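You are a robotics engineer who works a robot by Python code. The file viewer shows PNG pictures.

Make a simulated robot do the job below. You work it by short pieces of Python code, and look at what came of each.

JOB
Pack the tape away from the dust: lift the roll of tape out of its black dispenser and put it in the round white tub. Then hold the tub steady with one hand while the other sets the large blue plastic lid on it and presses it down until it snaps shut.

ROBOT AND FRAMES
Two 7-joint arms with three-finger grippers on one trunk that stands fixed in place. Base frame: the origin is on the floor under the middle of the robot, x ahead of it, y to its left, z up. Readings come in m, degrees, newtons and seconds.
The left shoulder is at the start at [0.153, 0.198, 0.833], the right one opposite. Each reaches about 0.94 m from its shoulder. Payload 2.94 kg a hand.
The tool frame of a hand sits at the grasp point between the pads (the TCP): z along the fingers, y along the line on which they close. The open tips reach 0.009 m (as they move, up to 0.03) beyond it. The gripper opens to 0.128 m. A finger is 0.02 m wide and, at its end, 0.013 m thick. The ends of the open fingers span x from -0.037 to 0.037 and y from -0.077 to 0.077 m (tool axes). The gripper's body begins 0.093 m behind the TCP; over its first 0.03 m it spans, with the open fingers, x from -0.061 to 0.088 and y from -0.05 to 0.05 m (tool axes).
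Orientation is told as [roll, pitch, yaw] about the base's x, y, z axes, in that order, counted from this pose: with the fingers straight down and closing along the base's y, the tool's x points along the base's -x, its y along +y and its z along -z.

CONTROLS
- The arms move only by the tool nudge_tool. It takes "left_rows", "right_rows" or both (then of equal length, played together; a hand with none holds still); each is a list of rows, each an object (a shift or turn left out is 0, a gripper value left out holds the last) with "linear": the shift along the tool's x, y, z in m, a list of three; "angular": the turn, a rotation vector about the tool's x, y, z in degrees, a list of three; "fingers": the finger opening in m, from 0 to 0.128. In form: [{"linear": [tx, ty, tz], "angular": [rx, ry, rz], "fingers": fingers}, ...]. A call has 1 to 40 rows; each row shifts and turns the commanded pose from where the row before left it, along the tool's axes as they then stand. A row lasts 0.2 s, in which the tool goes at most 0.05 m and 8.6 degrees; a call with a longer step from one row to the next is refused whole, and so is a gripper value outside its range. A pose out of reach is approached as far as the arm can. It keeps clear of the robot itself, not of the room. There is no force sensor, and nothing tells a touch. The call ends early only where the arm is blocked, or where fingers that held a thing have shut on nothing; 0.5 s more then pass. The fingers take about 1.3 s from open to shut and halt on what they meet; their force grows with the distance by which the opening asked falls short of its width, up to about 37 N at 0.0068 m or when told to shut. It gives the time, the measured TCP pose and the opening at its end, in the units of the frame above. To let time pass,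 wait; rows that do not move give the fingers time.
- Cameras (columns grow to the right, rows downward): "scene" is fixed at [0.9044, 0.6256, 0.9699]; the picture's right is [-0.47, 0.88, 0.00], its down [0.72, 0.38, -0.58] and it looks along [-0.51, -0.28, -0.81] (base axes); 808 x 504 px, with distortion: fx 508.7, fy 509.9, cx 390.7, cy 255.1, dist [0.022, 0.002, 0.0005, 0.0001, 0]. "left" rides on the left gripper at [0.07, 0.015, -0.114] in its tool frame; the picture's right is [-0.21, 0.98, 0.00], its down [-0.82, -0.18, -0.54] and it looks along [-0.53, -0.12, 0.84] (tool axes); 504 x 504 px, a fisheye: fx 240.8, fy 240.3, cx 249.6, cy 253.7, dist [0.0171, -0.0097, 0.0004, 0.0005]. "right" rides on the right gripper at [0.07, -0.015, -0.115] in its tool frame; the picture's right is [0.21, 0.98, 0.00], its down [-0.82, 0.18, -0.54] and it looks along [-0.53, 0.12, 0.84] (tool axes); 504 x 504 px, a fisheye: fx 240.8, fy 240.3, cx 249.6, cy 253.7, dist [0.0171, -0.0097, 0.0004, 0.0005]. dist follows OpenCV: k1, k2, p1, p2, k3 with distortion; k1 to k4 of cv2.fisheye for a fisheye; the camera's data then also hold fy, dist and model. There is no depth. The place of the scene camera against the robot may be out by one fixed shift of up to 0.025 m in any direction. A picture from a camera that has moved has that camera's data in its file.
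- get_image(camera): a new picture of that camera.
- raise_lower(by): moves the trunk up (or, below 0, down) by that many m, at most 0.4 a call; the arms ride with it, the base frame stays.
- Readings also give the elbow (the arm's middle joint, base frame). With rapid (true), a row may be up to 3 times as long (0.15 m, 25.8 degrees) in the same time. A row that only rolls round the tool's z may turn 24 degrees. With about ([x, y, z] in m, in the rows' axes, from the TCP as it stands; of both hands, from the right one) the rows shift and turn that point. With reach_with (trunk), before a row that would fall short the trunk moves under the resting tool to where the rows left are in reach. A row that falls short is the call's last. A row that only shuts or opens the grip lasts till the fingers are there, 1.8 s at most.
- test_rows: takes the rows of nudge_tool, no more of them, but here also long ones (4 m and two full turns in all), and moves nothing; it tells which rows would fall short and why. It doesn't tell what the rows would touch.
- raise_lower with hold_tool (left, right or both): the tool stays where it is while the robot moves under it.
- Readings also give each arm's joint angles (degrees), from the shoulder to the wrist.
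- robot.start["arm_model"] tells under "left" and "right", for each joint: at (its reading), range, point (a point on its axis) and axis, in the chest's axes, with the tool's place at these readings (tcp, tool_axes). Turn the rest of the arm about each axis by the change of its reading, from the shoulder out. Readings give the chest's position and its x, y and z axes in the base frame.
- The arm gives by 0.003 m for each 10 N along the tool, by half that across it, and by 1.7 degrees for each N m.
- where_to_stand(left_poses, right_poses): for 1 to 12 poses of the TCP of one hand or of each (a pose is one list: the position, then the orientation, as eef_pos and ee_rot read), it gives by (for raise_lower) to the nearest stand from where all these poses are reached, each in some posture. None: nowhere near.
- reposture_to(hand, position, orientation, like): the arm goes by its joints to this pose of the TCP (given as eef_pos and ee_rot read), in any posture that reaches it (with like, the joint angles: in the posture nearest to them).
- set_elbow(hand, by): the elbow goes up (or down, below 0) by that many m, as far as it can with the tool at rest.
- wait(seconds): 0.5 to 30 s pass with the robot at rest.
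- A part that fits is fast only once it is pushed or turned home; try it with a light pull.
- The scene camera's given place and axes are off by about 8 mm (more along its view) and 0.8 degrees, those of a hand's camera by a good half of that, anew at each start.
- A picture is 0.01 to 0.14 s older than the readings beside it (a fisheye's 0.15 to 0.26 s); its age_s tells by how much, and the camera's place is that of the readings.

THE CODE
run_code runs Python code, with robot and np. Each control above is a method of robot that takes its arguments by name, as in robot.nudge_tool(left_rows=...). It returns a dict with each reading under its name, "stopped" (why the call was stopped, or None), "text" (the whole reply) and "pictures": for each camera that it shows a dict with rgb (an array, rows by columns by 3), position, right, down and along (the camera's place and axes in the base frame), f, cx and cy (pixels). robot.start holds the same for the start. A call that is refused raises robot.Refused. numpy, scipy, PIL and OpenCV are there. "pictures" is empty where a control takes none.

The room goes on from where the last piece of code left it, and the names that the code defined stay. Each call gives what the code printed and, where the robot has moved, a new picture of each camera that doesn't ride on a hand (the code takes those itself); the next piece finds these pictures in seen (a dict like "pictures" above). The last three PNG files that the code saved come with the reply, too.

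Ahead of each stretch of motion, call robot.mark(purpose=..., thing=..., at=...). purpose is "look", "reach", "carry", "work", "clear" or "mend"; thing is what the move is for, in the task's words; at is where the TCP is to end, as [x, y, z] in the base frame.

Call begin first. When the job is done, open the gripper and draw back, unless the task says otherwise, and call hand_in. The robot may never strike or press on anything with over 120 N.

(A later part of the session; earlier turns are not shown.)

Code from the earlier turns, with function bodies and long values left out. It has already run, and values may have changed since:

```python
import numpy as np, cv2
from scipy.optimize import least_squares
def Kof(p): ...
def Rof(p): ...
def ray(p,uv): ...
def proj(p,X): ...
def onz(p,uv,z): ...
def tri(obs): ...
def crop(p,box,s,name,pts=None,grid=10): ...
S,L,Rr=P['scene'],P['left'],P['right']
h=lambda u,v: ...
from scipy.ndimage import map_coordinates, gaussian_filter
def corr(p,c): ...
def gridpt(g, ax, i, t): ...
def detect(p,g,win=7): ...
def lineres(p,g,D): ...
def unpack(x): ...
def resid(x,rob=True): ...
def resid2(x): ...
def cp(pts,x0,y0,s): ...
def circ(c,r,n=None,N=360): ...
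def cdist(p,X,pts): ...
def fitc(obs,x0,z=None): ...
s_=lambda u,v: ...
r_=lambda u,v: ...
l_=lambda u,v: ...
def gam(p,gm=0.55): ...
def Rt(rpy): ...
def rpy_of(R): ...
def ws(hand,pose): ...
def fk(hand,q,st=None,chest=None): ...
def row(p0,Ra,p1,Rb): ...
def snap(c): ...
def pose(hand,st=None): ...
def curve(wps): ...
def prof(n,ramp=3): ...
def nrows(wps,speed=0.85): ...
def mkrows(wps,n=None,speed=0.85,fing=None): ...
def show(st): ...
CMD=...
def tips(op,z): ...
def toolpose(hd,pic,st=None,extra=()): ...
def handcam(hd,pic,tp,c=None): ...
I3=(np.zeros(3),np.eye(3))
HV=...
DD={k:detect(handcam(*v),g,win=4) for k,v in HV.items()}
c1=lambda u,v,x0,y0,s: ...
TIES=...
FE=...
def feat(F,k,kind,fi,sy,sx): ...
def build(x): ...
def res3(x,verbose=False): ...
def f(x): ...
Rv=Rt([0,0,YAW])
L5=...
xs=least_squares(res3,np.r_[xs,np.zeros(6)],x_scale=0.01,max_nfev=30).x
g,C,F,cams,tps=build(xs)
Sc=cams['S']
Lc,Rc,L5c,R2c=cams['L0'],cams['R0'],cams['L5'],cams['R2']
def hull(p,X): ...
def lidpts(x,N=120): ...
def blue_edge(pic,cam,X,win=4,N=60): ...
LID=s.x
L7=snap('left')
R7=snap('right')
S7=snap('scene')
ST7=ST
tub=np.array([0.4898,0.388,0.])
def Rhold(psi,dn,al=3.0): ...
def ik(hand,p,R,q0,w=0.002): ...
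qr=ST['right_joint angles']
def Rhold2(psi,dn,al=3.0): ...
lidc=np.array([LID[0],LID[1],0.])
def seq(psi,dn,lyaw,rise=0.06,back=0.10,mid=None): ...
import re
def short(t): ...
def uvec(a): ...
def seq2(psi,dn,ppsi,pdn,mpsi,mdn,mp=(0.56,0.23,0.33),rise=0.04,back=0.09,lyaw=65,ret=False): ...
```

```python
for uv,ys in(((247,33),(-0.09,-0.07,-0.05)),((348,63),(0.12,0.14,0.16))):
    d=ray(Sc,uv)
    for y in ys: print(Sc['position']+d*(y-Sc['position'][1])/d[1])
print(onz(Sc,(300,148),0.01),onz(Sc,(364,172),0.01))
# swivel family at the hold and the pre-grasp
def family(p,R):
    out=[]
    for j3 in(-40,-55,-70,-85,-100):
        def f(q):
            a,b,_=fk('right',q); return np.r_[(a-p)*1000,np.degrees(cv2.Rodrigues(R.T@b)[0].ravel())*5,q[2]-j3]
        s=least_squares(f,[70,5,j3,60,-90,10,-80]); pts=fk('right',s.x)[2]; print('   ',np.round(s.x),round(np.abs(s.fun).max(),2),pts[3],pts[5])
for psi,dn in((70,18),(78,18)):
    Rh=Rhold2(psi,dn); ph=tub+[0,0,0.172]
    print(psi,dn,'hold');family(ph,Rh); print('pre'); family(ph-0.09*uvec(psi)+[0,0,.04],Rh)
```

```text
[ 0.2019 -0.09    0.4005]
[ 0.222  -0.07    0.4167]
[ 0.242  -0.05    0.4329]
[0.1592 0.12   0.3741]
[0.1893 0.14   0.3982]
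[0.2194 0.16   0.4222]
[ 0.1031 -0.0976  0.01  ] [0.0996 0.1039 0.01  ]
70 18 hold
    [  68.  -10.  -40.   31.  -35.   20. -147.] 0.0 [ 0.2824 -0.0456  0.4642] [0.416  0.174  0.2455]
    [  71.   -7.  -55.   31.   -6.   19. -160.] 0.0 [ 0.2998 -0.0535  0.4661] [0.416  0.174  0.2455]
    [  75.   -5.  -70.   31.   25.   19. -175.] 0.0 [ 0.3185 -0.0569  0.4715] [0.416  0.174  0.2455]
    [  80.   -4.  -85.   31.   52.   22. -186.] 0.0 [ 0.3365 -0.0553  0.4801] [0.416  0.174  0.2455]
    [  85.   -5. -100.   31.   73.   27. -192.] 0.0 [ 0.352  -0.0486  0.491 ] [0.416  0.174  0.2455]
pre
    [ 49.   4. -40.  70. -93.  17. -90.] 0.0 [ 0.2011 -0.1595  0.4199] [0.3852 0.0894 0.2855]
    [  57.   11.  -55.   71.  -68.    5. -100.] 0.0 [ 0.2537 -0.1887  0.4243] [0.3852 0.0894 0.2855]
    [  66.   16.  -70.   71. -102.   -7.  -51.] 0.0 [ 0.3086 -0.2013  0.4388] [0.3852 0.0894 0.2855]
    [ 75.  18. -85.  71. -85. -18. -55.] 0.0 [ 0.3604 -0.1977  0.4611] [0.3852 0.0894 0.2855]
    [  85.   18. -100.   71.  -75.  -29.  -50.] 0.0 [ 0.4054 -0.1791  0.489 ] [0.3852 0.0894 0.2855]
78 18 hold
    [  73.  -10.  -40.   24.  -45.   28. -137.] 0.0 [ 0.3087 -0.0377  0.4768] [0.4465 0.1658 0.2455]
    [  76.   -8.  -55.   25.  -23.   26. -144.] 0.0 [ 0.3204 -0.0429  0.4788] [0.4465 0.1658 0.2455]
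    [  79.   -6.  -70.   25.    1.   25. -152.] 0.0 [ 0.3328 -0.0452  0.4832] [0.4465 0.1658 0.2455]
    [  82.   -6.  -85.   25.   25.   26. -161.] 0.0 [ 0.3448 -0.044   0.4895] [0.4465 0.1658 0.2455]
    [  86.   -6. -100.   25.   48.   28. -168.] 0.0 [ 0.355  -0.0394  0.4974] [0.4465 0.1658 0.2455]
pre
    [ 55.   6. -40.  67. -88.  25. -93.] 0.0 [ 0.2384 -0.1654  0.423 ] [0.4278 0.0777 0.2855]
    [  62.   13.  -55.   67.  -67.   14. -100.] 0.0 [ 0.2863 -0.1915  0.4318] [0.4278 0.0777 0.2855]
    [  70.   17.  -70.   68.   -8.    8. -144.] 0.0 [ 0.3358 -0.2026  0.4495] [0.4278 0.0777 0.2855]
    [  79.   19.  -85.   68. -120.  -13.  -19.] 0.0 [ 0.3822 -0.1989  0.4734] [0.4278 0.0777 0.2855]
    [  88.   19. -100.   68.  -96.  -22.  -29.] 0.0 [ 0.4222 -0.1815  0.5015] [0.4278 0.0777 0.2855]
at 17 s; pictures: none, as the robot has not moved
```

```python
for psi in (72,76):
    for ppsi in (psi,psi+8):
      for rise in (0.015,0.025):
        for m in ((0,0,None),(95,35,(0.575,0.255,0.29)),(100,25,(0.56,0.27,0.25))):
            print(psi,ppsi,rise,m,seq2(psi,19,ppsi,19,*m,rise=rise,back=0.075))
```

```text
72 72 0.015 (0, 0, None) (18, 'right row 17 (row 17:  body; short by 0.019 m and 5.0 degrees')
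72 72 0.015 (95, 35, (0.575, 0.255, 0.29)) (18, 'right row 17 (row 17:  body; short by 0.016 m and 3.0 degrees')
72 72 0.015 (100, 25, (0.56, 0.27, 0.25)) (18, 'right row 16 (row 16:  body; short by 0.009 m and 2.0 degrees')
72 72 0.025 (0, 0, None) (18, 'right row 17 (row 17:  body; short by 0.009 m and 2.0 degrees')
72 72 0.025 (95, 35, (0.575, 0.255, 0.29)) (18, 'right row 17 (row 17:  body; short by 0.007 m and 1.0 degrees')
72 72 0.025 (100, 25, (0.56, 0.27, 0.25)) (18, 'right row 16 (row 16:  body; short by 0.006 m and 2.0 degrees')
72 80 0.015 (0, 0, None) (17, 'right row 16 (row 16:  body; short by 0.009 m and 2.0 degrees')
72 80 0.015 (95, 35, (0.575, 0.255, 0.29)) (18, 'right row 17 (row 17:  body; short by 0.006 m and 1.0 degrees')
72 80 0.015 (100, 25, (0.56, 0.27, 0.25)) (18, 'right row 17 (row 17:  body; short by 0.01 m and 2.0 degrees')
72 80 0.025 (0, 0, None) (17, 'right row 16 (row 16:  body; short by 0.005 m and 1.0 degrees')
72 80 0.025 (95, 35, (0.575, 0.255, 0.29)) (18, 'right row 18 (row 18:  body; short by 0.012 m and 2.0 degrees')
72 80 0.025 (100, 25, (0.56, 0.27, 0.25)) (18, 'right row 18 (row 18:  body; short by 0.011 m and 2.0 degrees')
76 76 0.015 (0, 0, None) (18, 'right row 17 (row 17:  body; short by 0.015 m and 4.0 degrees')
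76 76 0.015 (95, 35, (0.575, 0.255, 0.29)) (18, 'right row 17 (row 17:  body; short by 0.008 m and 1.0 degrees')
76 76 0.015 (100, 25, (0.56, 0.27, 0.25)) (18, 'right row 17 (row 17:  body; short by 0.02 m and 5.0 degrees')
76 76 0.025 (0, 0, None) (18, 'right row 17 (row 17:  body; short by 0.008 m and 2.0 degrees')
76 76 0.025 (95, 35, (0.575, 0.255, 0.29)) (18, 'right row 17 (row 17:  body; short by 0.007 m and 1.0 degrees')
76 76 0.025 (100, 25, (0.56, 0.27, 0.25)) (18, 'right row 17 (row 17:  body; short by 0.015 m and 4.0 degrees')
76 84 0.015 (0, 0, None) (17, 'right row 17 (row 17:  body; short by 0.009 m and 2.0 degrees')
76 84 0.015 (95, 35, (0.575, 0.255, 0.29)) (18, 'right row 18 (row 18:  body; short by 0.007 m and 1.0 degrees')
76 84 0.015 (100, 25, (0.56, 0.27, 0.25)) (17, 'right row 17 (row 17:  body; short by 0.009 m and 2.0 degrees')
76 84 0.025 (0, 0, None) (17, 'right row 17 (row 17:  body; short by 0.007 m and 2.0 degrees')
76 84 0.025 (95, 35, (0.575, 0.255, 0.29)) (18, 'right row 18 (row 18:  body; short by 0.006 m and 1.0 degrees')
76 84 0.025 (100, 25, (0.56, 0.27, 0.25)) (17, 'right row 19 (row 19:  body; short by 0.014 m and 1.0 degrees')
at 17 s; pictures: scene
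```

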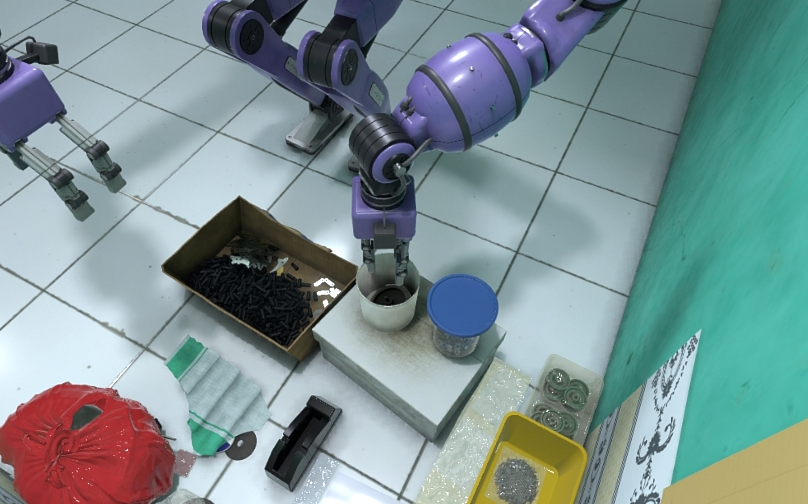

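```python
psi,dn=68,19
Rh=Rhold2(psi,dn); ph=tub+[0,0,0.172]; prh=ph-0.095*uvec(psi)+[0,0,0.045]
def ikj3(p,R,j3,q0):
    def f(q):
        a,b,_=fk('right',q); return np.r_[(a-p)*1000,np.degrees(cv2.Rodrigues(R.T@b)[0].ravel())*5,q[2]-j3]
    return least_squares(f,q0).x
for j3,q0 in((-95,[80,18,-90,70,-80,-25,-50]),):
    qe=ikj3(prh,Rh,j3,q0); print(qe, ikj3(ph,Rh,j3,qe), ikj3(ph,Rh,-80,qe))
    for t in np.linspace(0,1,16):
        p,R,pts=fk('right',np.array(qr)*(1-t)+qe*t); T=tips(.154,.009)@R.T+p
        print(round(t,2),p,R[:,2],'elbow',pts[3],'tipmin z %.3f r %.3f'%(T[:,2].min(),np.linalg.norm(T[:,:2]-tub[:2],axis=1).min()))
# tub position and taper
tp7=toolpose('left',L7,ST7,[fk('left',ST7['left_joint angles'])[0]+[.0003,.0008,.001]]); print(tp7[0],fk('left',ST7['left_joint angles'])[0])
L7c=handcam('left',L7,tp7)
X=np.r_[circ(tub+[0,0,.2315],.056,N=90),circ(tub+[0,0,.127],.0505,N=90),circ(LID[:3],.059,N=90)]
crop(gam(L7,.8),(180,125,400,315),5,'a.png',proj(L7c,X));crop(gam(R7,.7),(404,70,504,180),9,'b.png',proj(R2c,X));crop(gam(S7,.8),(345,240,430,340),9,'c.png',proj(Sc,X));
```

```text
[ 81.1768  18.9595 -95.      74.3725 -69.756  -27.335  -60.5683] [  82.9119   -3.7286  -95.       33.9574 -104.3899  -24.3134  -18.9112] [  77.8527   -3.9525  -80.       33.9304 -126.8726  -19.4144  -12.584 ]
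0.0 [0.7042 0.0152 0.4907] [ 0.0002  0.0006 -1.    ] elbow [ 0.5439 -0.2812  0.7083] tipmin z 0.482 r 0.345
0.07 [0.687  0.0507 0.4542] [-0.0433  0.1113 -0.9929] elbow [ 0.5405 -0.2746  0.6904] tipmin z 0.436 r 0.306
0.13 [0.6672 0.0852 0.4217] [-0.0861  0.2205 -0.9716] elbow [ 0.536  -0.2682  0.6725] tipmin z 0.396 r 0.268
0.2 [0.6459 0.1181 0.3931] [-0.1244  0.3265 -0.937 ] elbow [ 0.5304 -0.2619  0.6547] tipmin z 0.360 r 0.233
0.27 [0.624  0.1493 0.3682] [-0.1549  0.4278 -0.8906] elbow [ 0.5238 -0.2557  0.6372] tipmin z 0.329 r 0.200
0.33 [0.6022 0.1783 0.3469] [-0.1747  0.5227 -0.8345] elbow [ 0.5162 -0.2496  0.62  ] tipmin z 0.304 r 0.172
0.4 [0.5812 0.2049 0.3286] [-0.1815  0.61   -0.7714] elbow [ 0.5075 -0.2436  0.6031] tipmin z 0.283 r 0.148
0.47 [0.5615 0.2288 0.3127] [-0.1738  0.6885 -0.7042] elbow [ 0.4978 -0.2377  0.5867] tipmin z 0.266 r 0.129
0.53 [0.5434 0.2497 0.2988] [-0.1511  0.7568 -0.636 ] elbow [ 0.4872 -0.2318  0.5708] tipmin z 0.253 r 0.114
0.6 [0.5271 0.2675 0.2862] [-0.1133  0.814  -0.5697] elbow [ 0.4758 -0.2261  0.5555] tipmin z 0.243 r 0.104
0.67 [0.5124 0.2819 0.2744] [-0.0616  0.8592 -0.508 ] elbow [ 0.4634 -0.2204  0.5408] tipmin z 0.235 r 0.097
0.73 [0.4993 0.2928 0.263 ] [ 0.0027  0.8915 -0.453 ] elbow [ 0.4502 -0.2148  0.5268] tipmin z 0.229 r 0.093
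0.8 [0.4873 0.3001 0.2517] [ 0.0774  0.9104 -0.4066] elbow [ 0.4363 -0.2092  0.5135] tipmin z 0.223 r 0.092
0.87 [0.4761 0.3037 0.2403] [ 0.16    0.9154 -0.3696] elbow [ 0.4216 -0.2037  0.501 ] tipmin z 0.212 r 0.094
0.93 [0.4652 0.3036 0.2287] [ 0.2479  0.9062 -0.3425] elbow [ 0.4064 -0.1981  0.4893] tipmin z 0.193 r 0.099
1.0 [0.4542 0.2999 0.217 ] [ 0.3384  0.8831 -0.3251] elbow [ 0.3905 -0.1926  0.4786] tipmin z 0.175 r 0.108
[0.4929 0.3829 0.2948] [0.4936 0.3816 0.2941]
at 17 s; pictures: a.png, b.png, c.png
```

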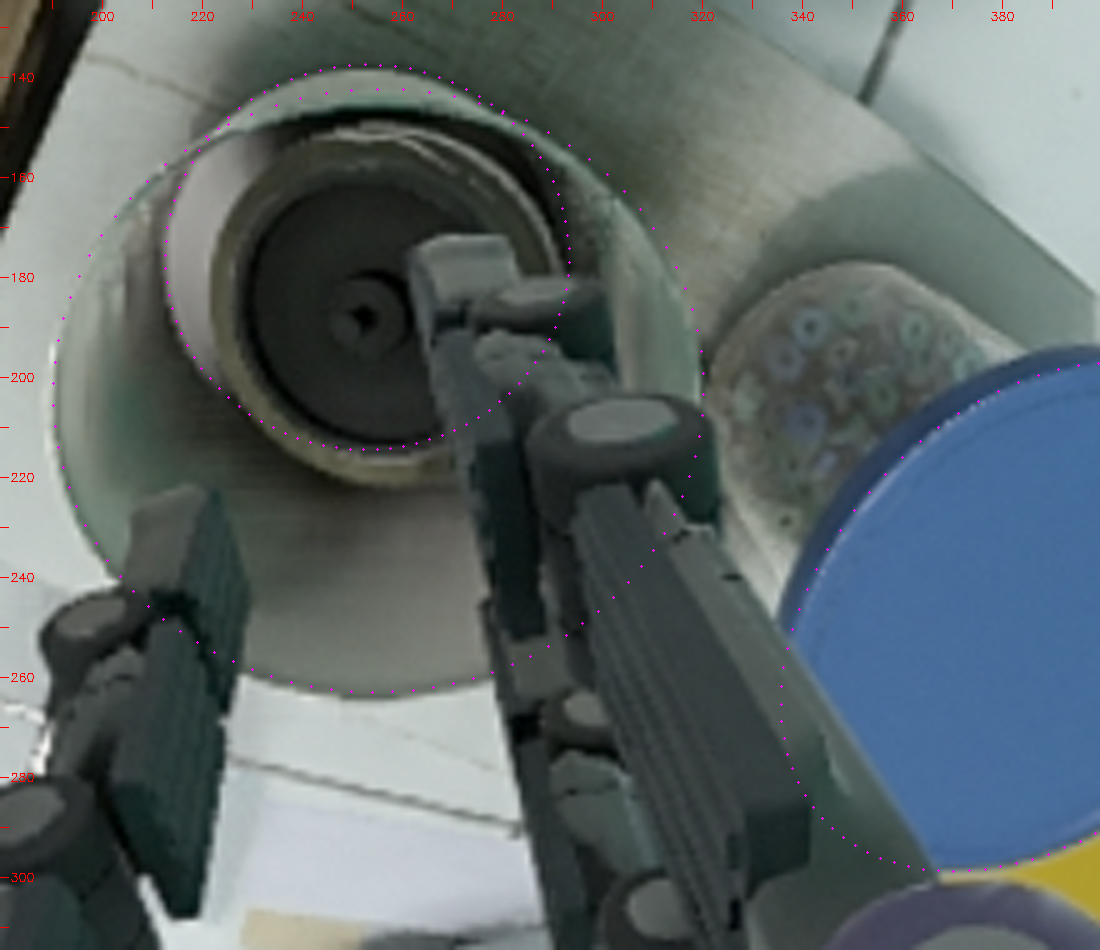

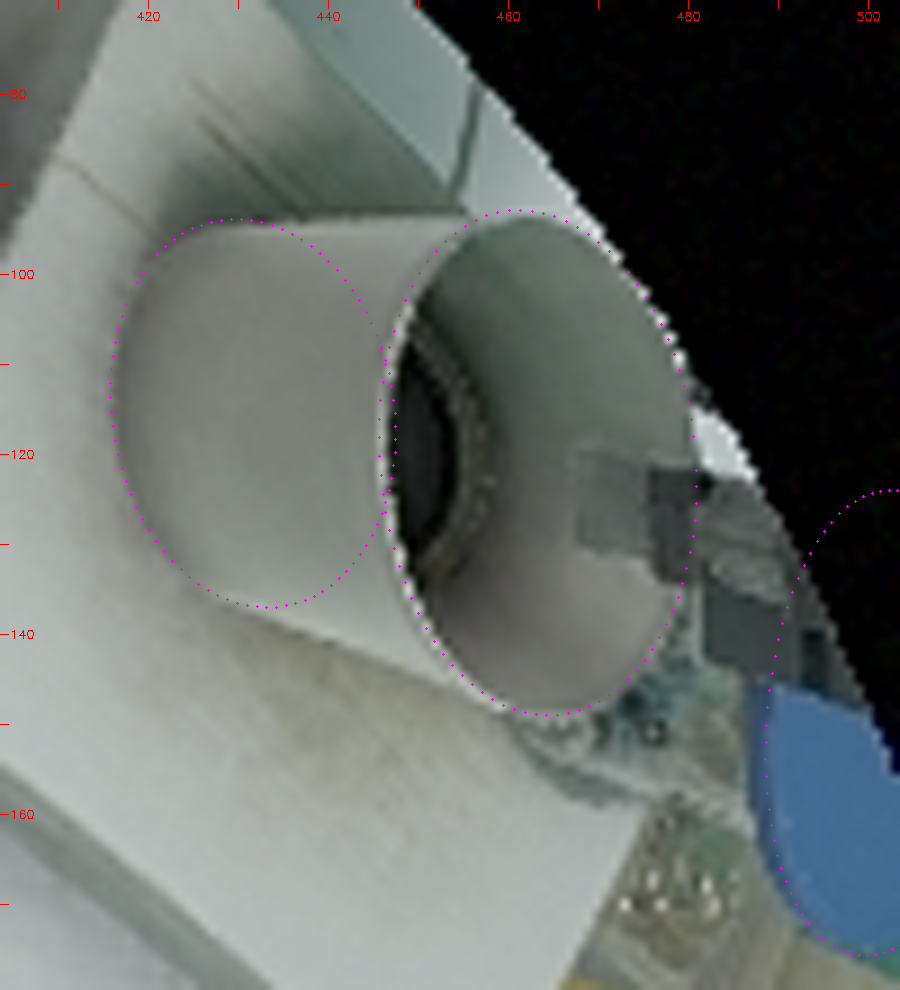

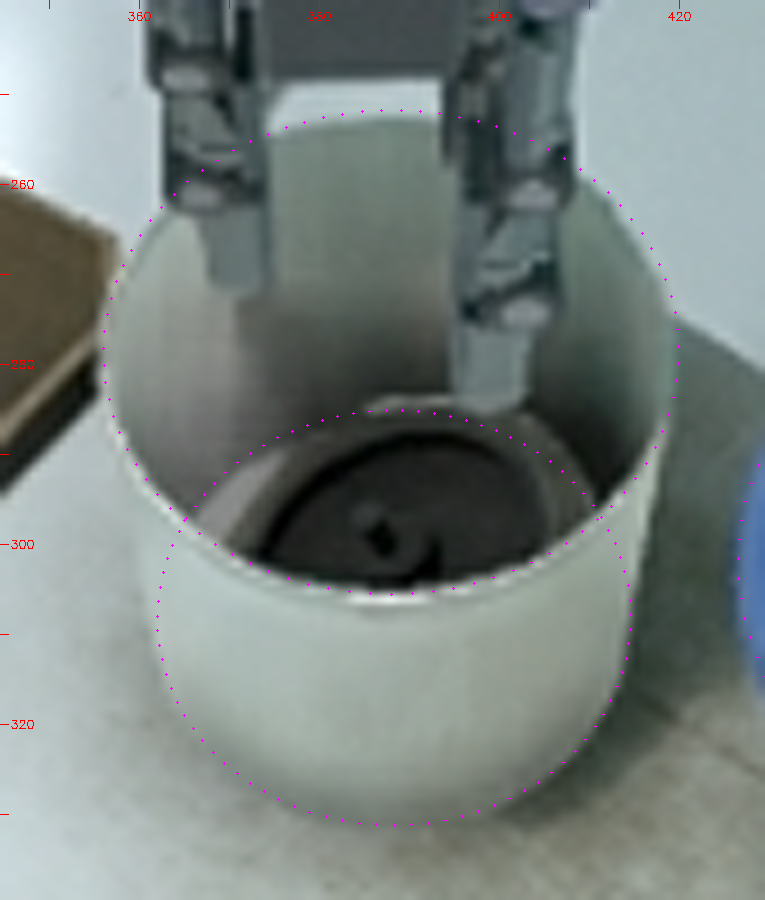

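```python
tub=np.array([0.491,0.3882,0.])
Rl=Rt([0,0,66]); al=lidc+[0,0,0.282]-0.00125*Rl[:,1]
cur=(np.array([0.494,0.3836,0.2948]),Rv)
rows,ps,Rs=mkrows([cur,([0.489,0.465,0.297],Rt([0,0,51])),(al,Rl)],n=8,fing=[(0,0.128)])
robot.mark(purpose='reach',thing='large blue plastic lid',at=[float(al[0]),float(al[1]),0.25])
ST=robot.nudge_tool(left_rows=rows); show(ST); CMD['left']=(al,Rl); print(al)
L8=snap('left');ST8=ST
ph=tub+[0,0,0.172]; prh=ph-0.095*uvec(psi)+[0,0,0.045]
robot.mark(purpose='reach',thing='round white tub',at=ph.tolist())
try:
    ST=robot.reposture_to(hand='right',position=prh.tolist(),orientation=rpy_of(Rh).tolist(),like=qe.tolist()); show(ST); CMD['right']=(prh,Rh); print(prh,rpy_of(Rh))
except robot.Refused as e: print('refused',e)
L9=snap('left');R9=snap('right');S9=snap('scene');ST9=ST
crop(gam(L9,.8),(0,0,504,504),2,'a.png',grid=0);crop(gam(R9,.8),(0,0,504,504),2,'b.png',grid=0);
```

```text
stopped None t 19.4 chest [0.1525, -0.0011, 0.8048]
left [0.4863, 0.526, 0.2821] [0.0, 0.2, 65.8] 0.128 [20.3, 72.4, 5.5, 93.1, 68.2, -68.4, 73.3] [0.1778, 0.5382, 0.6568]
right [0.7034, 0.0151, 0.4925] [0.0, 0.1, 0.0] 0.1279 [115.8, 44.8, -63.0, 87.9, -104.6, 94.8, -113.2] [0.5417, -0.279, 0.7114]
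[0.4863 0.5249 0.282 ]
stopped None t 22.5 chest [0.1526, -0.0011, 0.8043]
left [0.4862, 0.5263, 0.2819] [0.0, 0.1, 65.7] 0.128 [20.2, 72.4, 5.6, 93.2, 68.1, -68.4, 73.3] [0.1778, 0.5382, 0.6568]
right [0.4548, 0.3007, 0.2177] [-9.2, 70.8, -120.8] 0.1279 [79.6, 19.1, -92.5, 74.3, -70.8, -25.5, -61.8] [0.3823, -0.1954, 0.4727]
[0.4554 0.3001 0.217 ] [  -9.1446   70.7733 -120.6425]
at 23 s; pictures: scene, a.png, b.png
```

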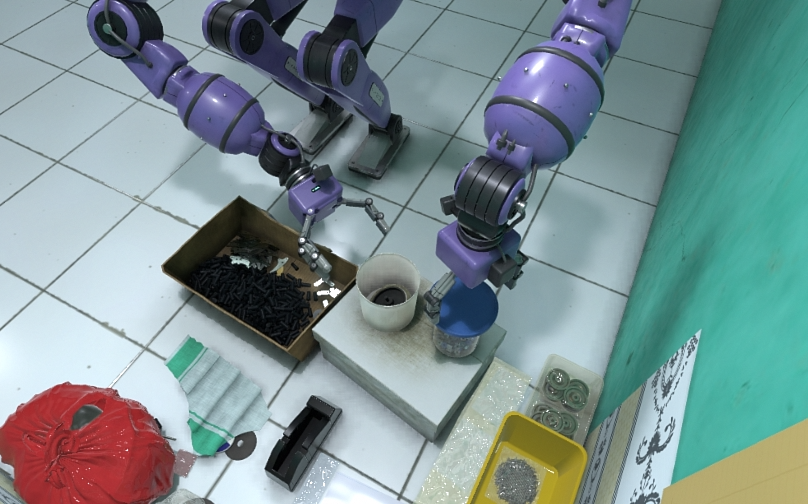

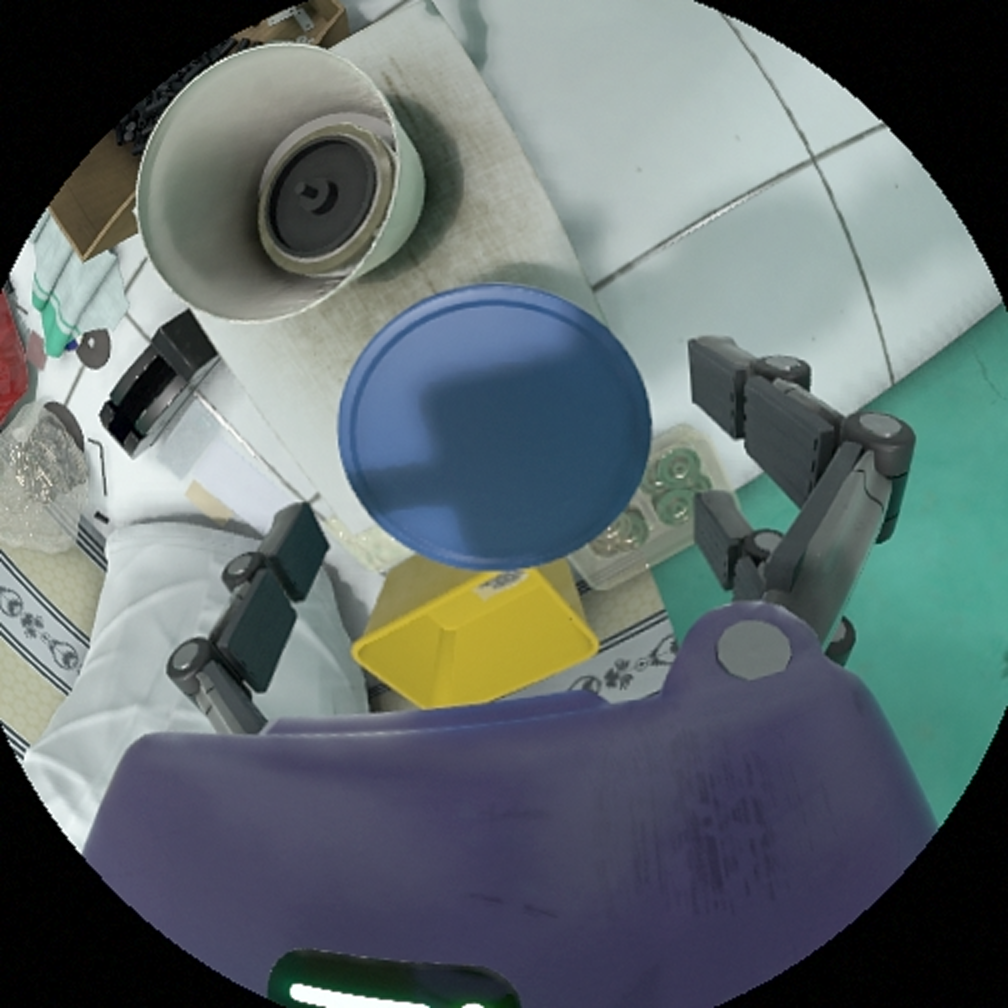

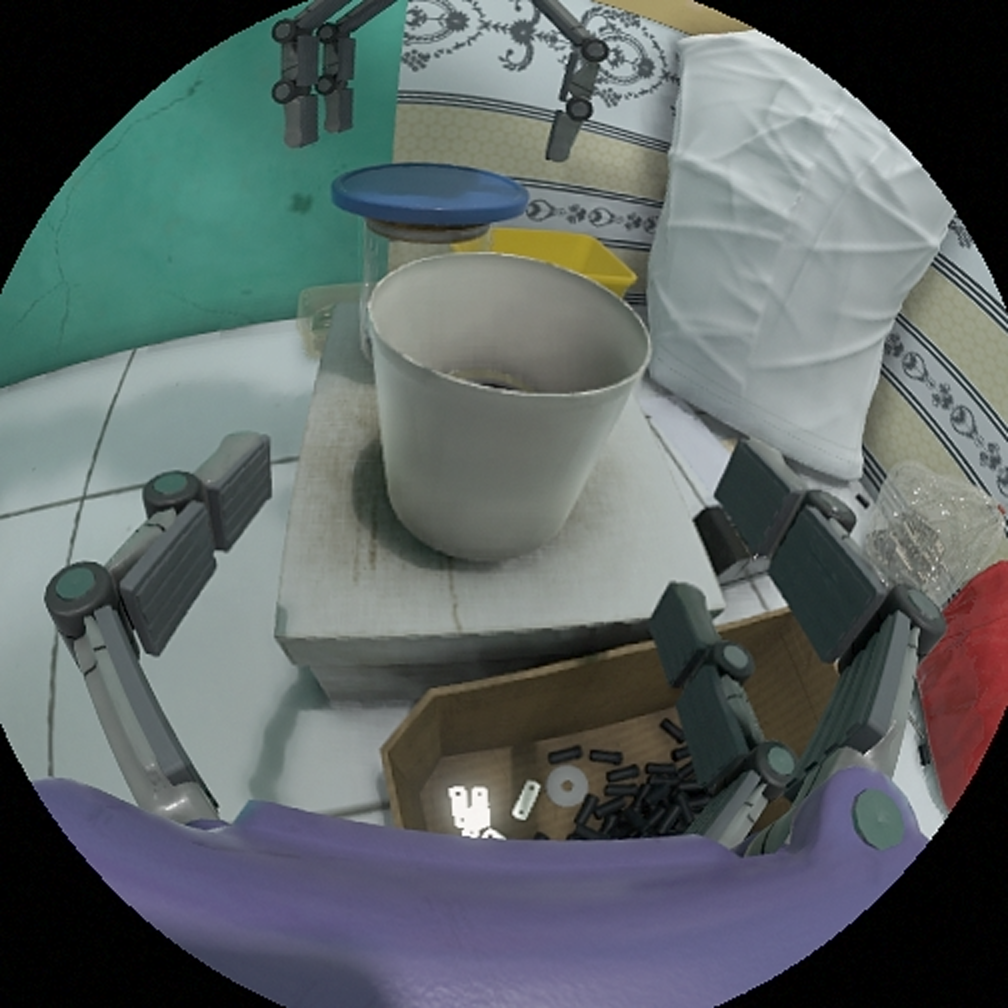

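```python
HV['L9']=('left',L9,toolpose('left',L9,ST9,[ST8['left_eef_pos']])); HV['R9']=('right',R9,toolpose('right',R9,ST9,[prh]))
for k in('L9','R9'): DD[k]=detect(handcam(*HV[k]),g,win=4)
TIES[0]['R9']=h(275,635); TIES[2]['R9']=h(724,608); TIES[8]['L9']=h(84,259); TIES[4]['L9']=h(87,346)
FE['R9:L9']=((0,0,2),[('d',0,-1,1,578,108),('m',0,-1,1,595,49),('d',1,1,1,283,91),('m',1,1,1,283,31)])
xs=least_squares(res3,np.r_[xs,np.zeros(12)],x_scale=0.01,max_nfev=30).x
g,C,F,cams,tps=build(xs); Sc=cams['S']; Lc,Rc,L5c,R2c,L9c,R9c=[cams[k] for k in('L0','R0','L5','R2','L9','R9')]
for k in('L9','R9'): print(k,HV[k][2][0],tps[k][0],len(DD[k]),np.median(np.abs(lineres(cams[k],g,DD[k]))))
for hd in('left','right'): print(hd,handcam(hd,L,I3)['position'],np.degrees(C[hd][3:]))
print(g,F)
for t in TIES[:4]: print(tri([(cams[k],uv) for k,uv in t.items()]))
p,R=tps['L9']
X=np.r_[circ(tub+[0,0,.2315],.056,N=90),circ(tub+[0,0,.127],.0505,N=90),lidpts(LID,60),tips(.128,.008)@R.T+p]
crop(gam(L9,.8),(55,10,340,295),4,'a.png',proj(L9c,X));crop(gam(R9,.8),(130,40,340,290),5,'b.png',proj(R9c,X));
```

```text
L9 [0.4855 0.5268 0.282 ] [0.4849 0.5271 0.2812] 53 0.11837180684145039
R9 [0.4547 0.3007 0.2171] [0.4556 0.3005 0.2169] 44 0.15248489635973173
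left [ 0.0769  0.0166 -0.126 ] [-0.2031  0.2677  0.4911]
right [ 0.0721 -0.0117 -0.1083] [ 0.2205 -0.146   0.3872]
[ 0.4494  0.25   -0.0001  0.3002] [ 0.0271  0.011   0.0129 -0.0332  0.0139 -0.0694  0.0386  0.0331 -0.0994
  0.001   0.0098  0.0075  0.0288  0.0111]
(array([0.3761, 0.3234, 0.1212]), [array([0.2, 0.3]), array([-0., -0.]), array([ 0.3, -0.7]), array([0.4, 0.2])])
(array([0.4279, 0.6045, 0.1218]), [array([-0.,  0.]), array([0.1, 0. ])])
(array([0.595 , 0.282 , 0.1231]), [array([-0.5, -0.2]), array([ 0.1, -0.1]), array([-0., -1.])])
(array([0.6475, 0.5641, 0.125 ]), [array([-0.2,  0.2]), array([-0. , -0.6]), array([ 0.3, -0. ])])
at 23 s; pictures: a.png, b.png
```

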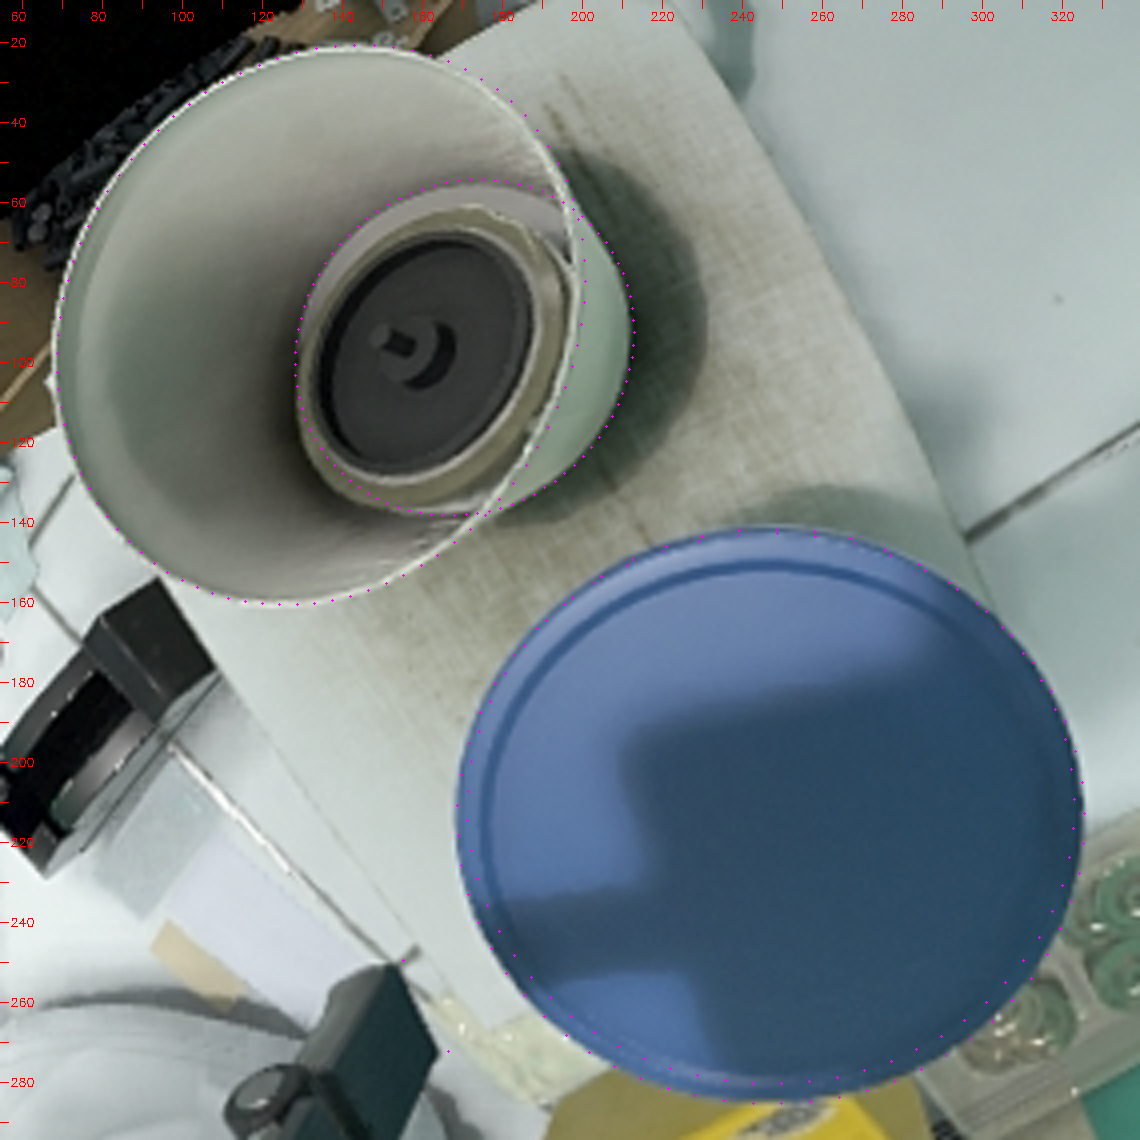

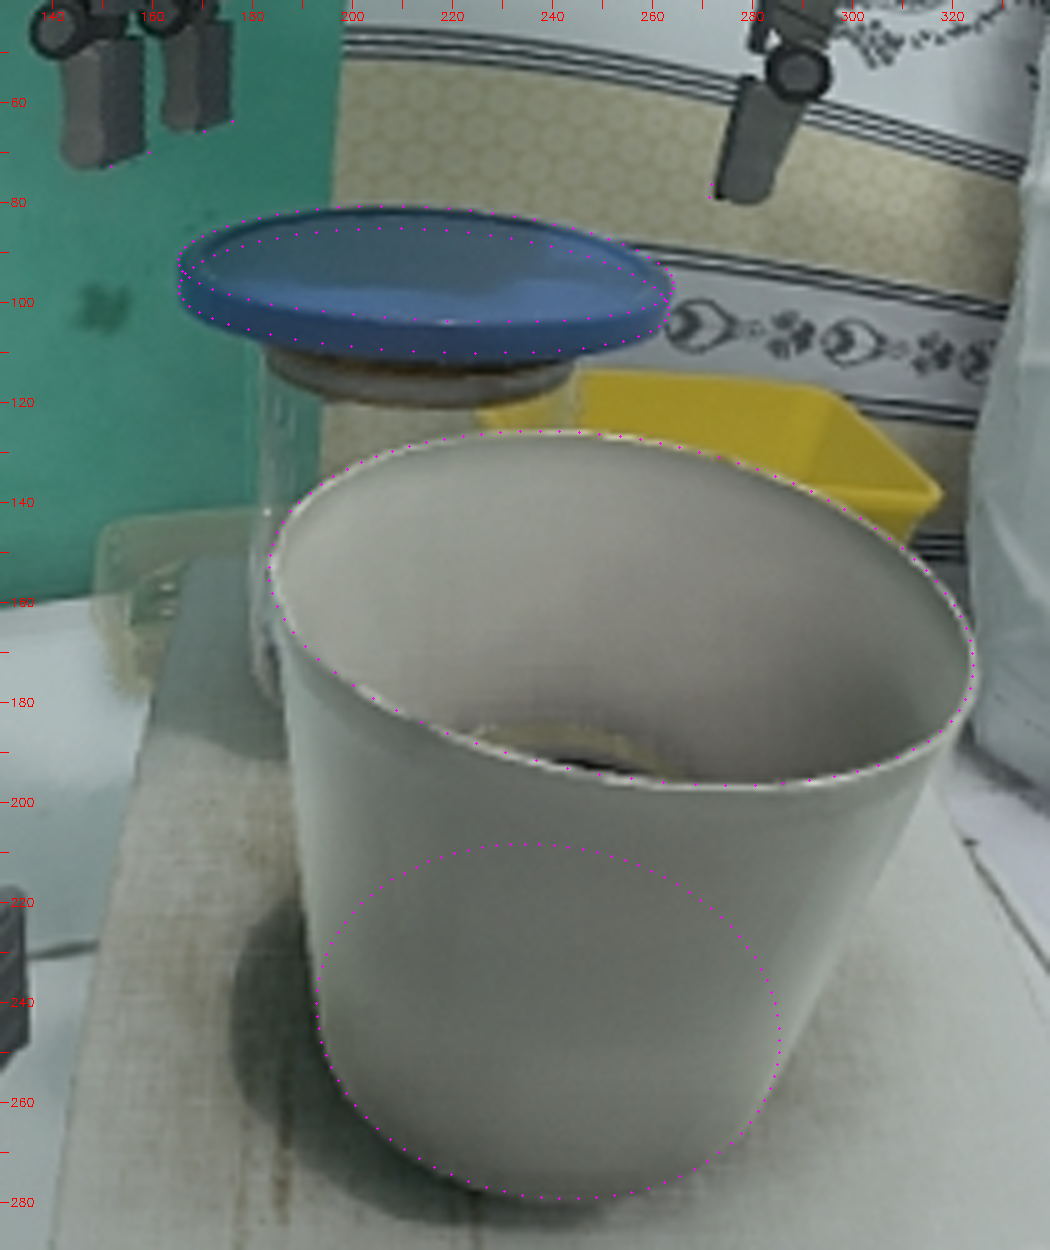

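```python
obs=[(c_,blue_edge(pic,c_,lidpts(LID))) for pic,c_ in((S,Sc),(L5,L5c),(L9,L9c),(R9,R9c))]
s=least_squares(lambda x:np.concatenate([cdist(c_,hull(c_,lidpts(x)),e) for c_,e in obs]),LID,x_scale=.001,loss='soft_l1',f_scale=.3); print('lid',s.x,np.abs(s.fun).mean(),[len(e) for _,e in obs]); LID=s.x
lidc=np.array([LID[0],LID[1],0]); gl=lidc+[0,0,0.2492]-0.00125*Rl[:,1]
ph=tub+[0,0,0.172]-0.0007*Rh[:,1]
curL=(np.array([0.4852,0.5268,0.2815]),Rl); curR=(np.array([0.4554,0.3004,0.217]),Rh)
ll=mkrows([curL,(gl,Rl)],7)[0]; rr=mkrows([curR,(ph,Rh)],7)[0]
ll.append({'fingers':0.104}); rr.append({'fingers':0.101})
pts=[gl,gl+[0,0,.02],tub+[0,0,.265],tub+[0,0,.235],tub+[0,0,.22]]
t=robot.test_rows(left_rows=ll+[row(a,Rl,b,Rl) for a,b in zip(pts,pts[1:])],right_rows=rr+[{}]*4)['text']; print(t)
if 'every row' in t:
    robot.mark(purpose='reach',thing='round white tub and large blue plastic lid',at=ph.tolist())
    ST=robot.nudge_tool(left_rows=ll,right_rows=rr); show(ST); CMD['left']=(gl,Rl); CMD['right']=(ph,Rh); print(gl,ph)
    L10=snap('left');R10=snap('right');S10=snap('scene');ST10=ST
    crop(gam(L10,.8),(0,0,504,504),2,'a.png',grid=0);crop(gam(R10,.8),(0,0,504,504),2,'b.png',grid=0);crop(gam(S10,.8),(310,190,530,370),5,'c.png');
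```

```text
lid [0.4851 0.5252 0.2475 0.0589 0.009 ] 0.29771074161632144 [59, 60, 60, 35]
every row is in reach
stopped None t 25.5 chest [0.1525, -0.0011, 0.8043]
left [0.4878, 0.5239, 0.2507] [0.1, 0.2, 65.8] 0.1168 [24.2, 69.7, 1.4, 89.4, 65.7, -67.1, 72.1] [0.1824, 0.5296, 0.6317]
right [0.4914, 0.3883, 0.1725] [-8.9, 70.7, -120.3] 0.1056 [85.1, -3.8, -101.1, 34.1, -96.9, -26.4, -19.7] [0.3599, -0.0505, 0.4931]
[0.4862 0.5246 0.2492] [0.4904 0.3885 0.172 ]
at 26 s; pictures: scene, a.png, b.png, c.png
```

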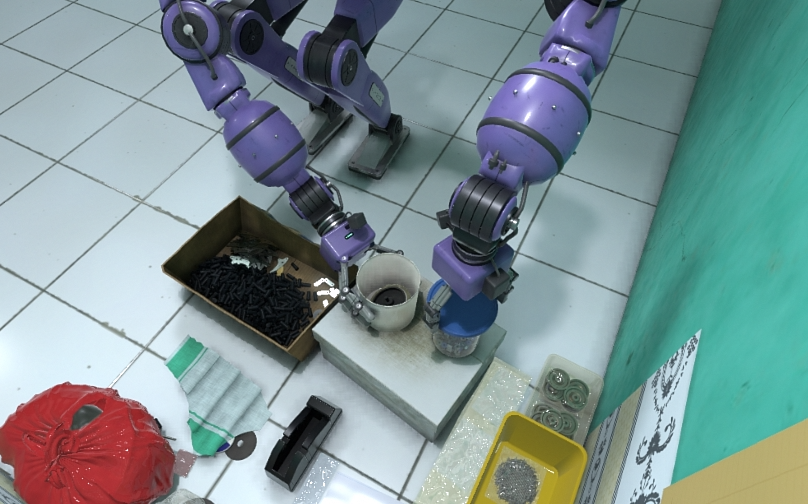

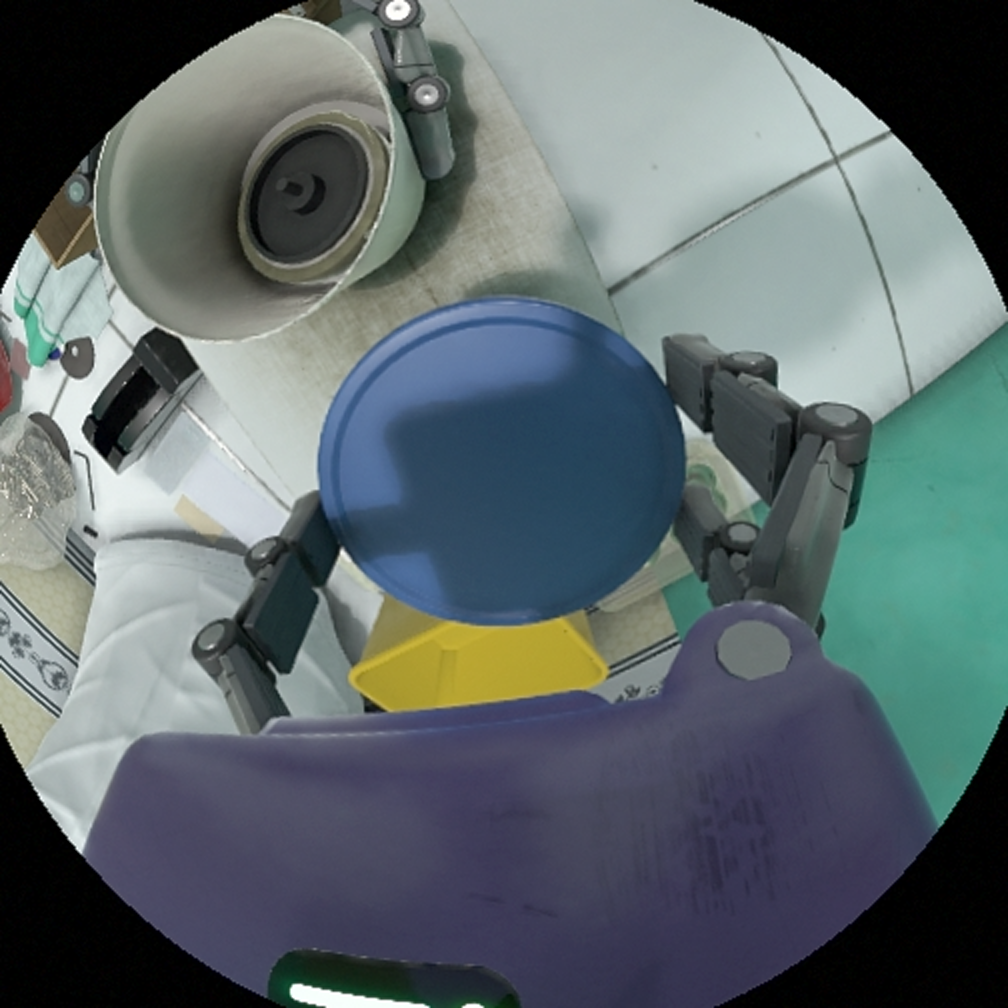

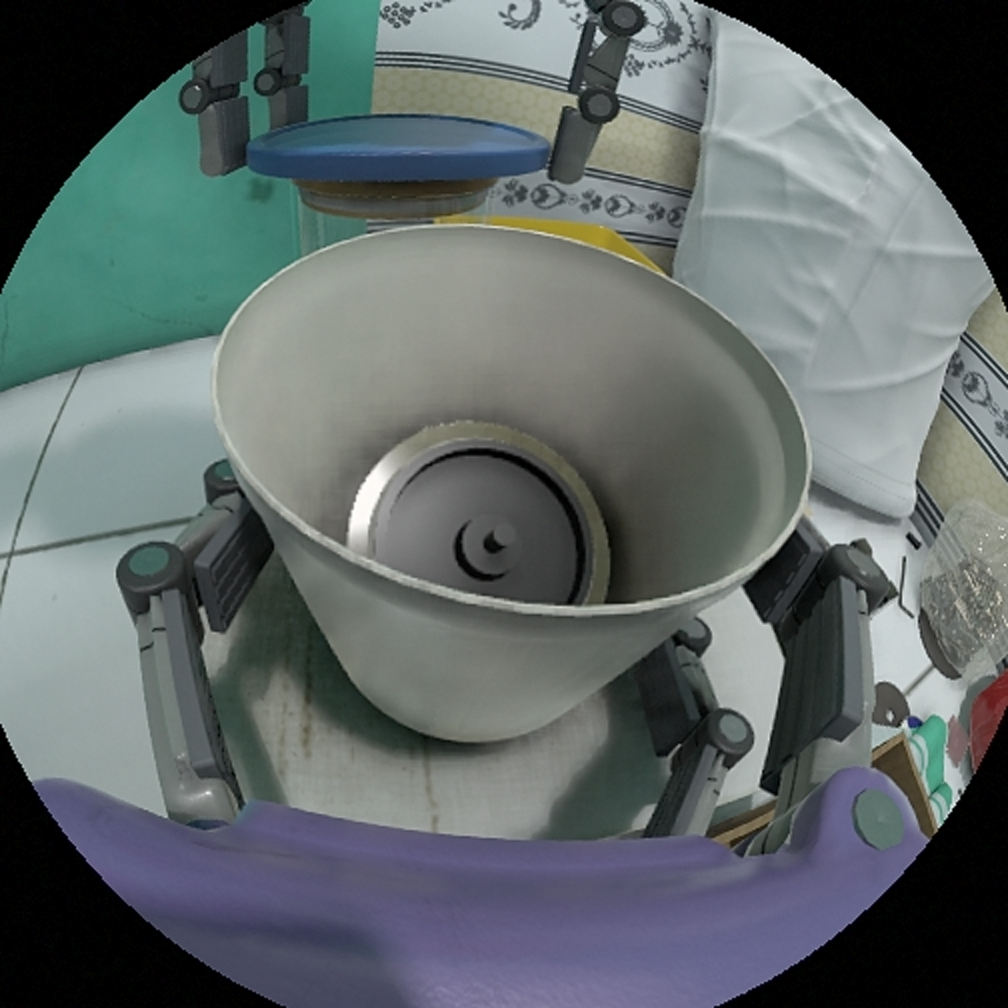

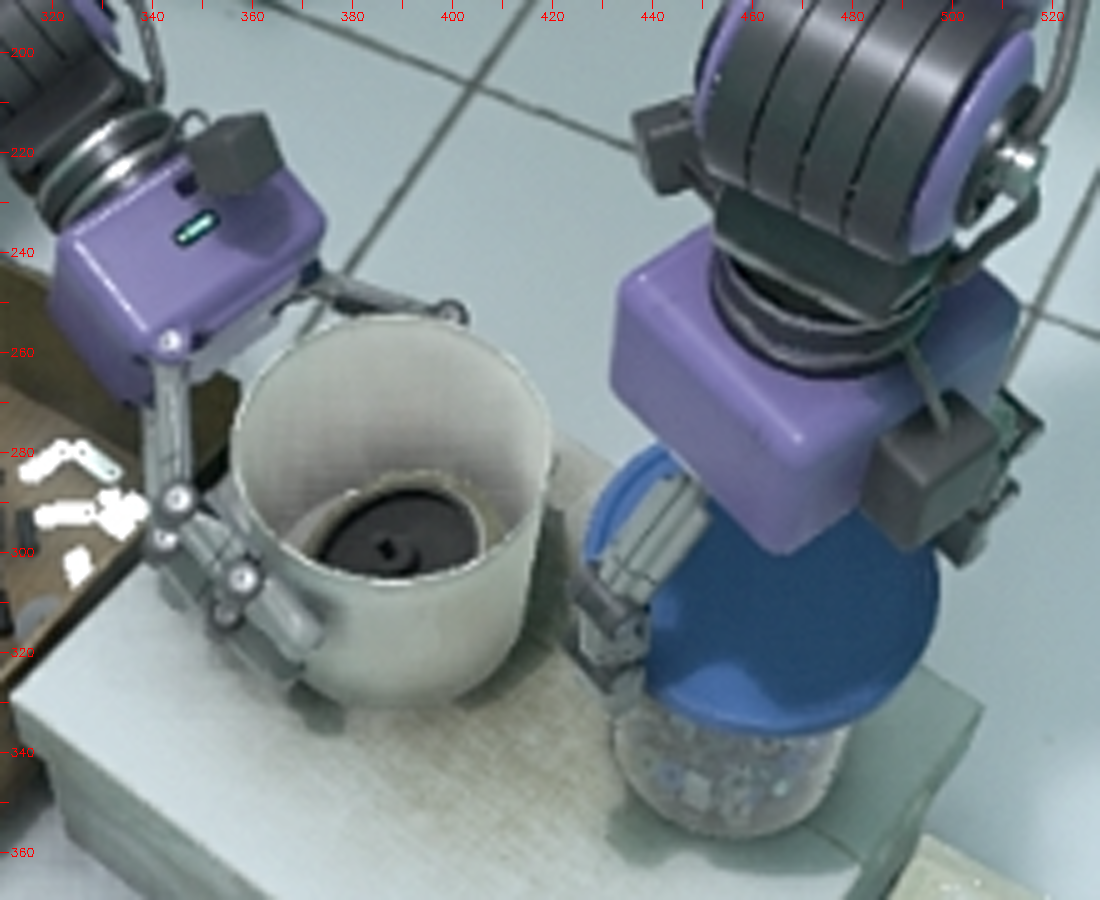

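```python
def ridge(pic,cam,X,win=5):
    gray=gaussian_filter(pic['rgb'].astype(float).mean(2),.7); uv=proj(cam,X); out=[]
    for k in range(1,len(uv)-1):
        d=uv[k+1]-uv[k-1]; n=np.array([-d[1],d[0]])/np.linalg.norm(d); s=np.arange(-win-3,win+3.01,.1); pts=uv[k]+s[:,None]*n
        pr=map_coordinates(gray,pts[:,::-1].T,order=1); sc=np.minimum(pr[30:-30]-pr[5:-55],pr[30:-30]-pr[55:-5]); j=sc.argmax()
        if sc[j]>8 and pr.min()>15: out.append(pts[30+j])
    return np.array(out)
def nvec(x): return np.array([x[0],x[1],1.])
def refcam(hd,pic,tp,ties):
    D=detect(handcam(hd,pic,tp),g,win=4)
    mk=lambda d:(tp[0]+d[:3],tp[1]@cv2.Rodrigues(d[3:])[0])
    def f(d):
        c_=handcam(hd,pic,mk(d)); r=[d/np.r_[[.0007]*3,[np.radians(.08)]*3]]
        if len(D)>3:
            e=lineres(c_,g,D); r.append(np.sign(e)*np.sqrt(2*0.3**2*np.log1p(e**2/(2*0.3**2)))/0.6)
        for X,uv in ties: r.append((proj(c_,X)[0]-uv)/.6)
        return np.concatenate(r)
    d=least_squares(f,np.zeros(6),x_scale=.001).x; return handcam(hd,pic,mk(d)),mk(d)
L10c,tpL=refcam('left',L10,toolpose('left',L10,ST10,[gl]),[]); R10c,tpR=refcam('right',R10,toolpose('right',R10,ST10,[ph]),[]); print(tpL[0],tpR[0])
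X0=circ(tub+[0,0,.2315],.056,N=120)
obs=[(c_,ridge(pic,c_,X0,w)) for pic,c_,w in((S10,Sc,2),(L10,L10c,4),(R10,R10c,6))]
for ob in (obs,obs[2:]):
    s=least_squares(lambda x:np.r_[np.concatenate([cdist(c_,circ(x[:3],x[3],nvec(x[4:])),e) for c_,e in ob]),(x[3]-.0558)/.0003],[.491,.388,.2315,.056,0,0],x_scale=.001,loss='soft_l1',f_scale=.3); print('rim',s.x,np.median(np.abs(s.fun)),[len(e) for _,e in ob])
    if len(ob)==3: RIM=s.x
def lid3(x,N=120):
    n=nvec(x[3:5]); n/=np.linalg.norm(n); return np.r_[circ(x[:3],.0589,n,N),circ(x[:3]-.009*n,.0589,n,N)]
def fitlid(pcs,x0,tilt=.02):
    for win in (6,3):
        obs=[(c_,blue_edge(pic,c_,lid3(x0),win)) for pic,c_ in pcs]; obs=[o for o in obs if len(o[1])>3]
        s=least_squares(lambda x:np.r_[np.concatenate([cdist(c_,hull(c_,lid3(x)),e) for c_,e in obs]),x[3:]/tilt],x0,x_scale=.001,loss='soft_l1',f_scale=.3); x0=s.x
    print('lid',s.x,np.median(np.abs(s.fun)),[len(e) for _,e in obs]); return s.x
lx=fitlid([(S10,Sc),(L10,L10c),(R10,R10c)],np.r_[LID[:3],0,0]); print('in hand',tpL[1].T@(lx[:3]-tpL[0]))
X=np.r_[circ(RIM[:3],RIM[3],nvec(RIM[4:]),120),lid3(lx,60)]
crop(gam(R10,.8),(85,20,415,320),4,'a.png',proj(R10c,X));crop(gam(L10,.8),(35,0,365,320),3,'b.png',proj(L10c,X));
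```

```text
[0.487  0.525  0.2501] [0.4909 0.3891 0.1724]
rim [ 0.4917  0.3887  0.232   0.0559 -0.002   0.0003] 0.3340229395032081 [43, 73, 102]
rim [ 0.4918  0.3885  0.2321  0.0558 -0.0008 -0.0004] 0.19582064686559017 [102]
lid [ 0.4853  0.5248  0.2484 -0.0156  0.0039] 0.1922230870955584 [33, 57, 28]
in hand [0.0009 0.0015 0.0017]
at 26 s; pictures: a.png, b.png
```

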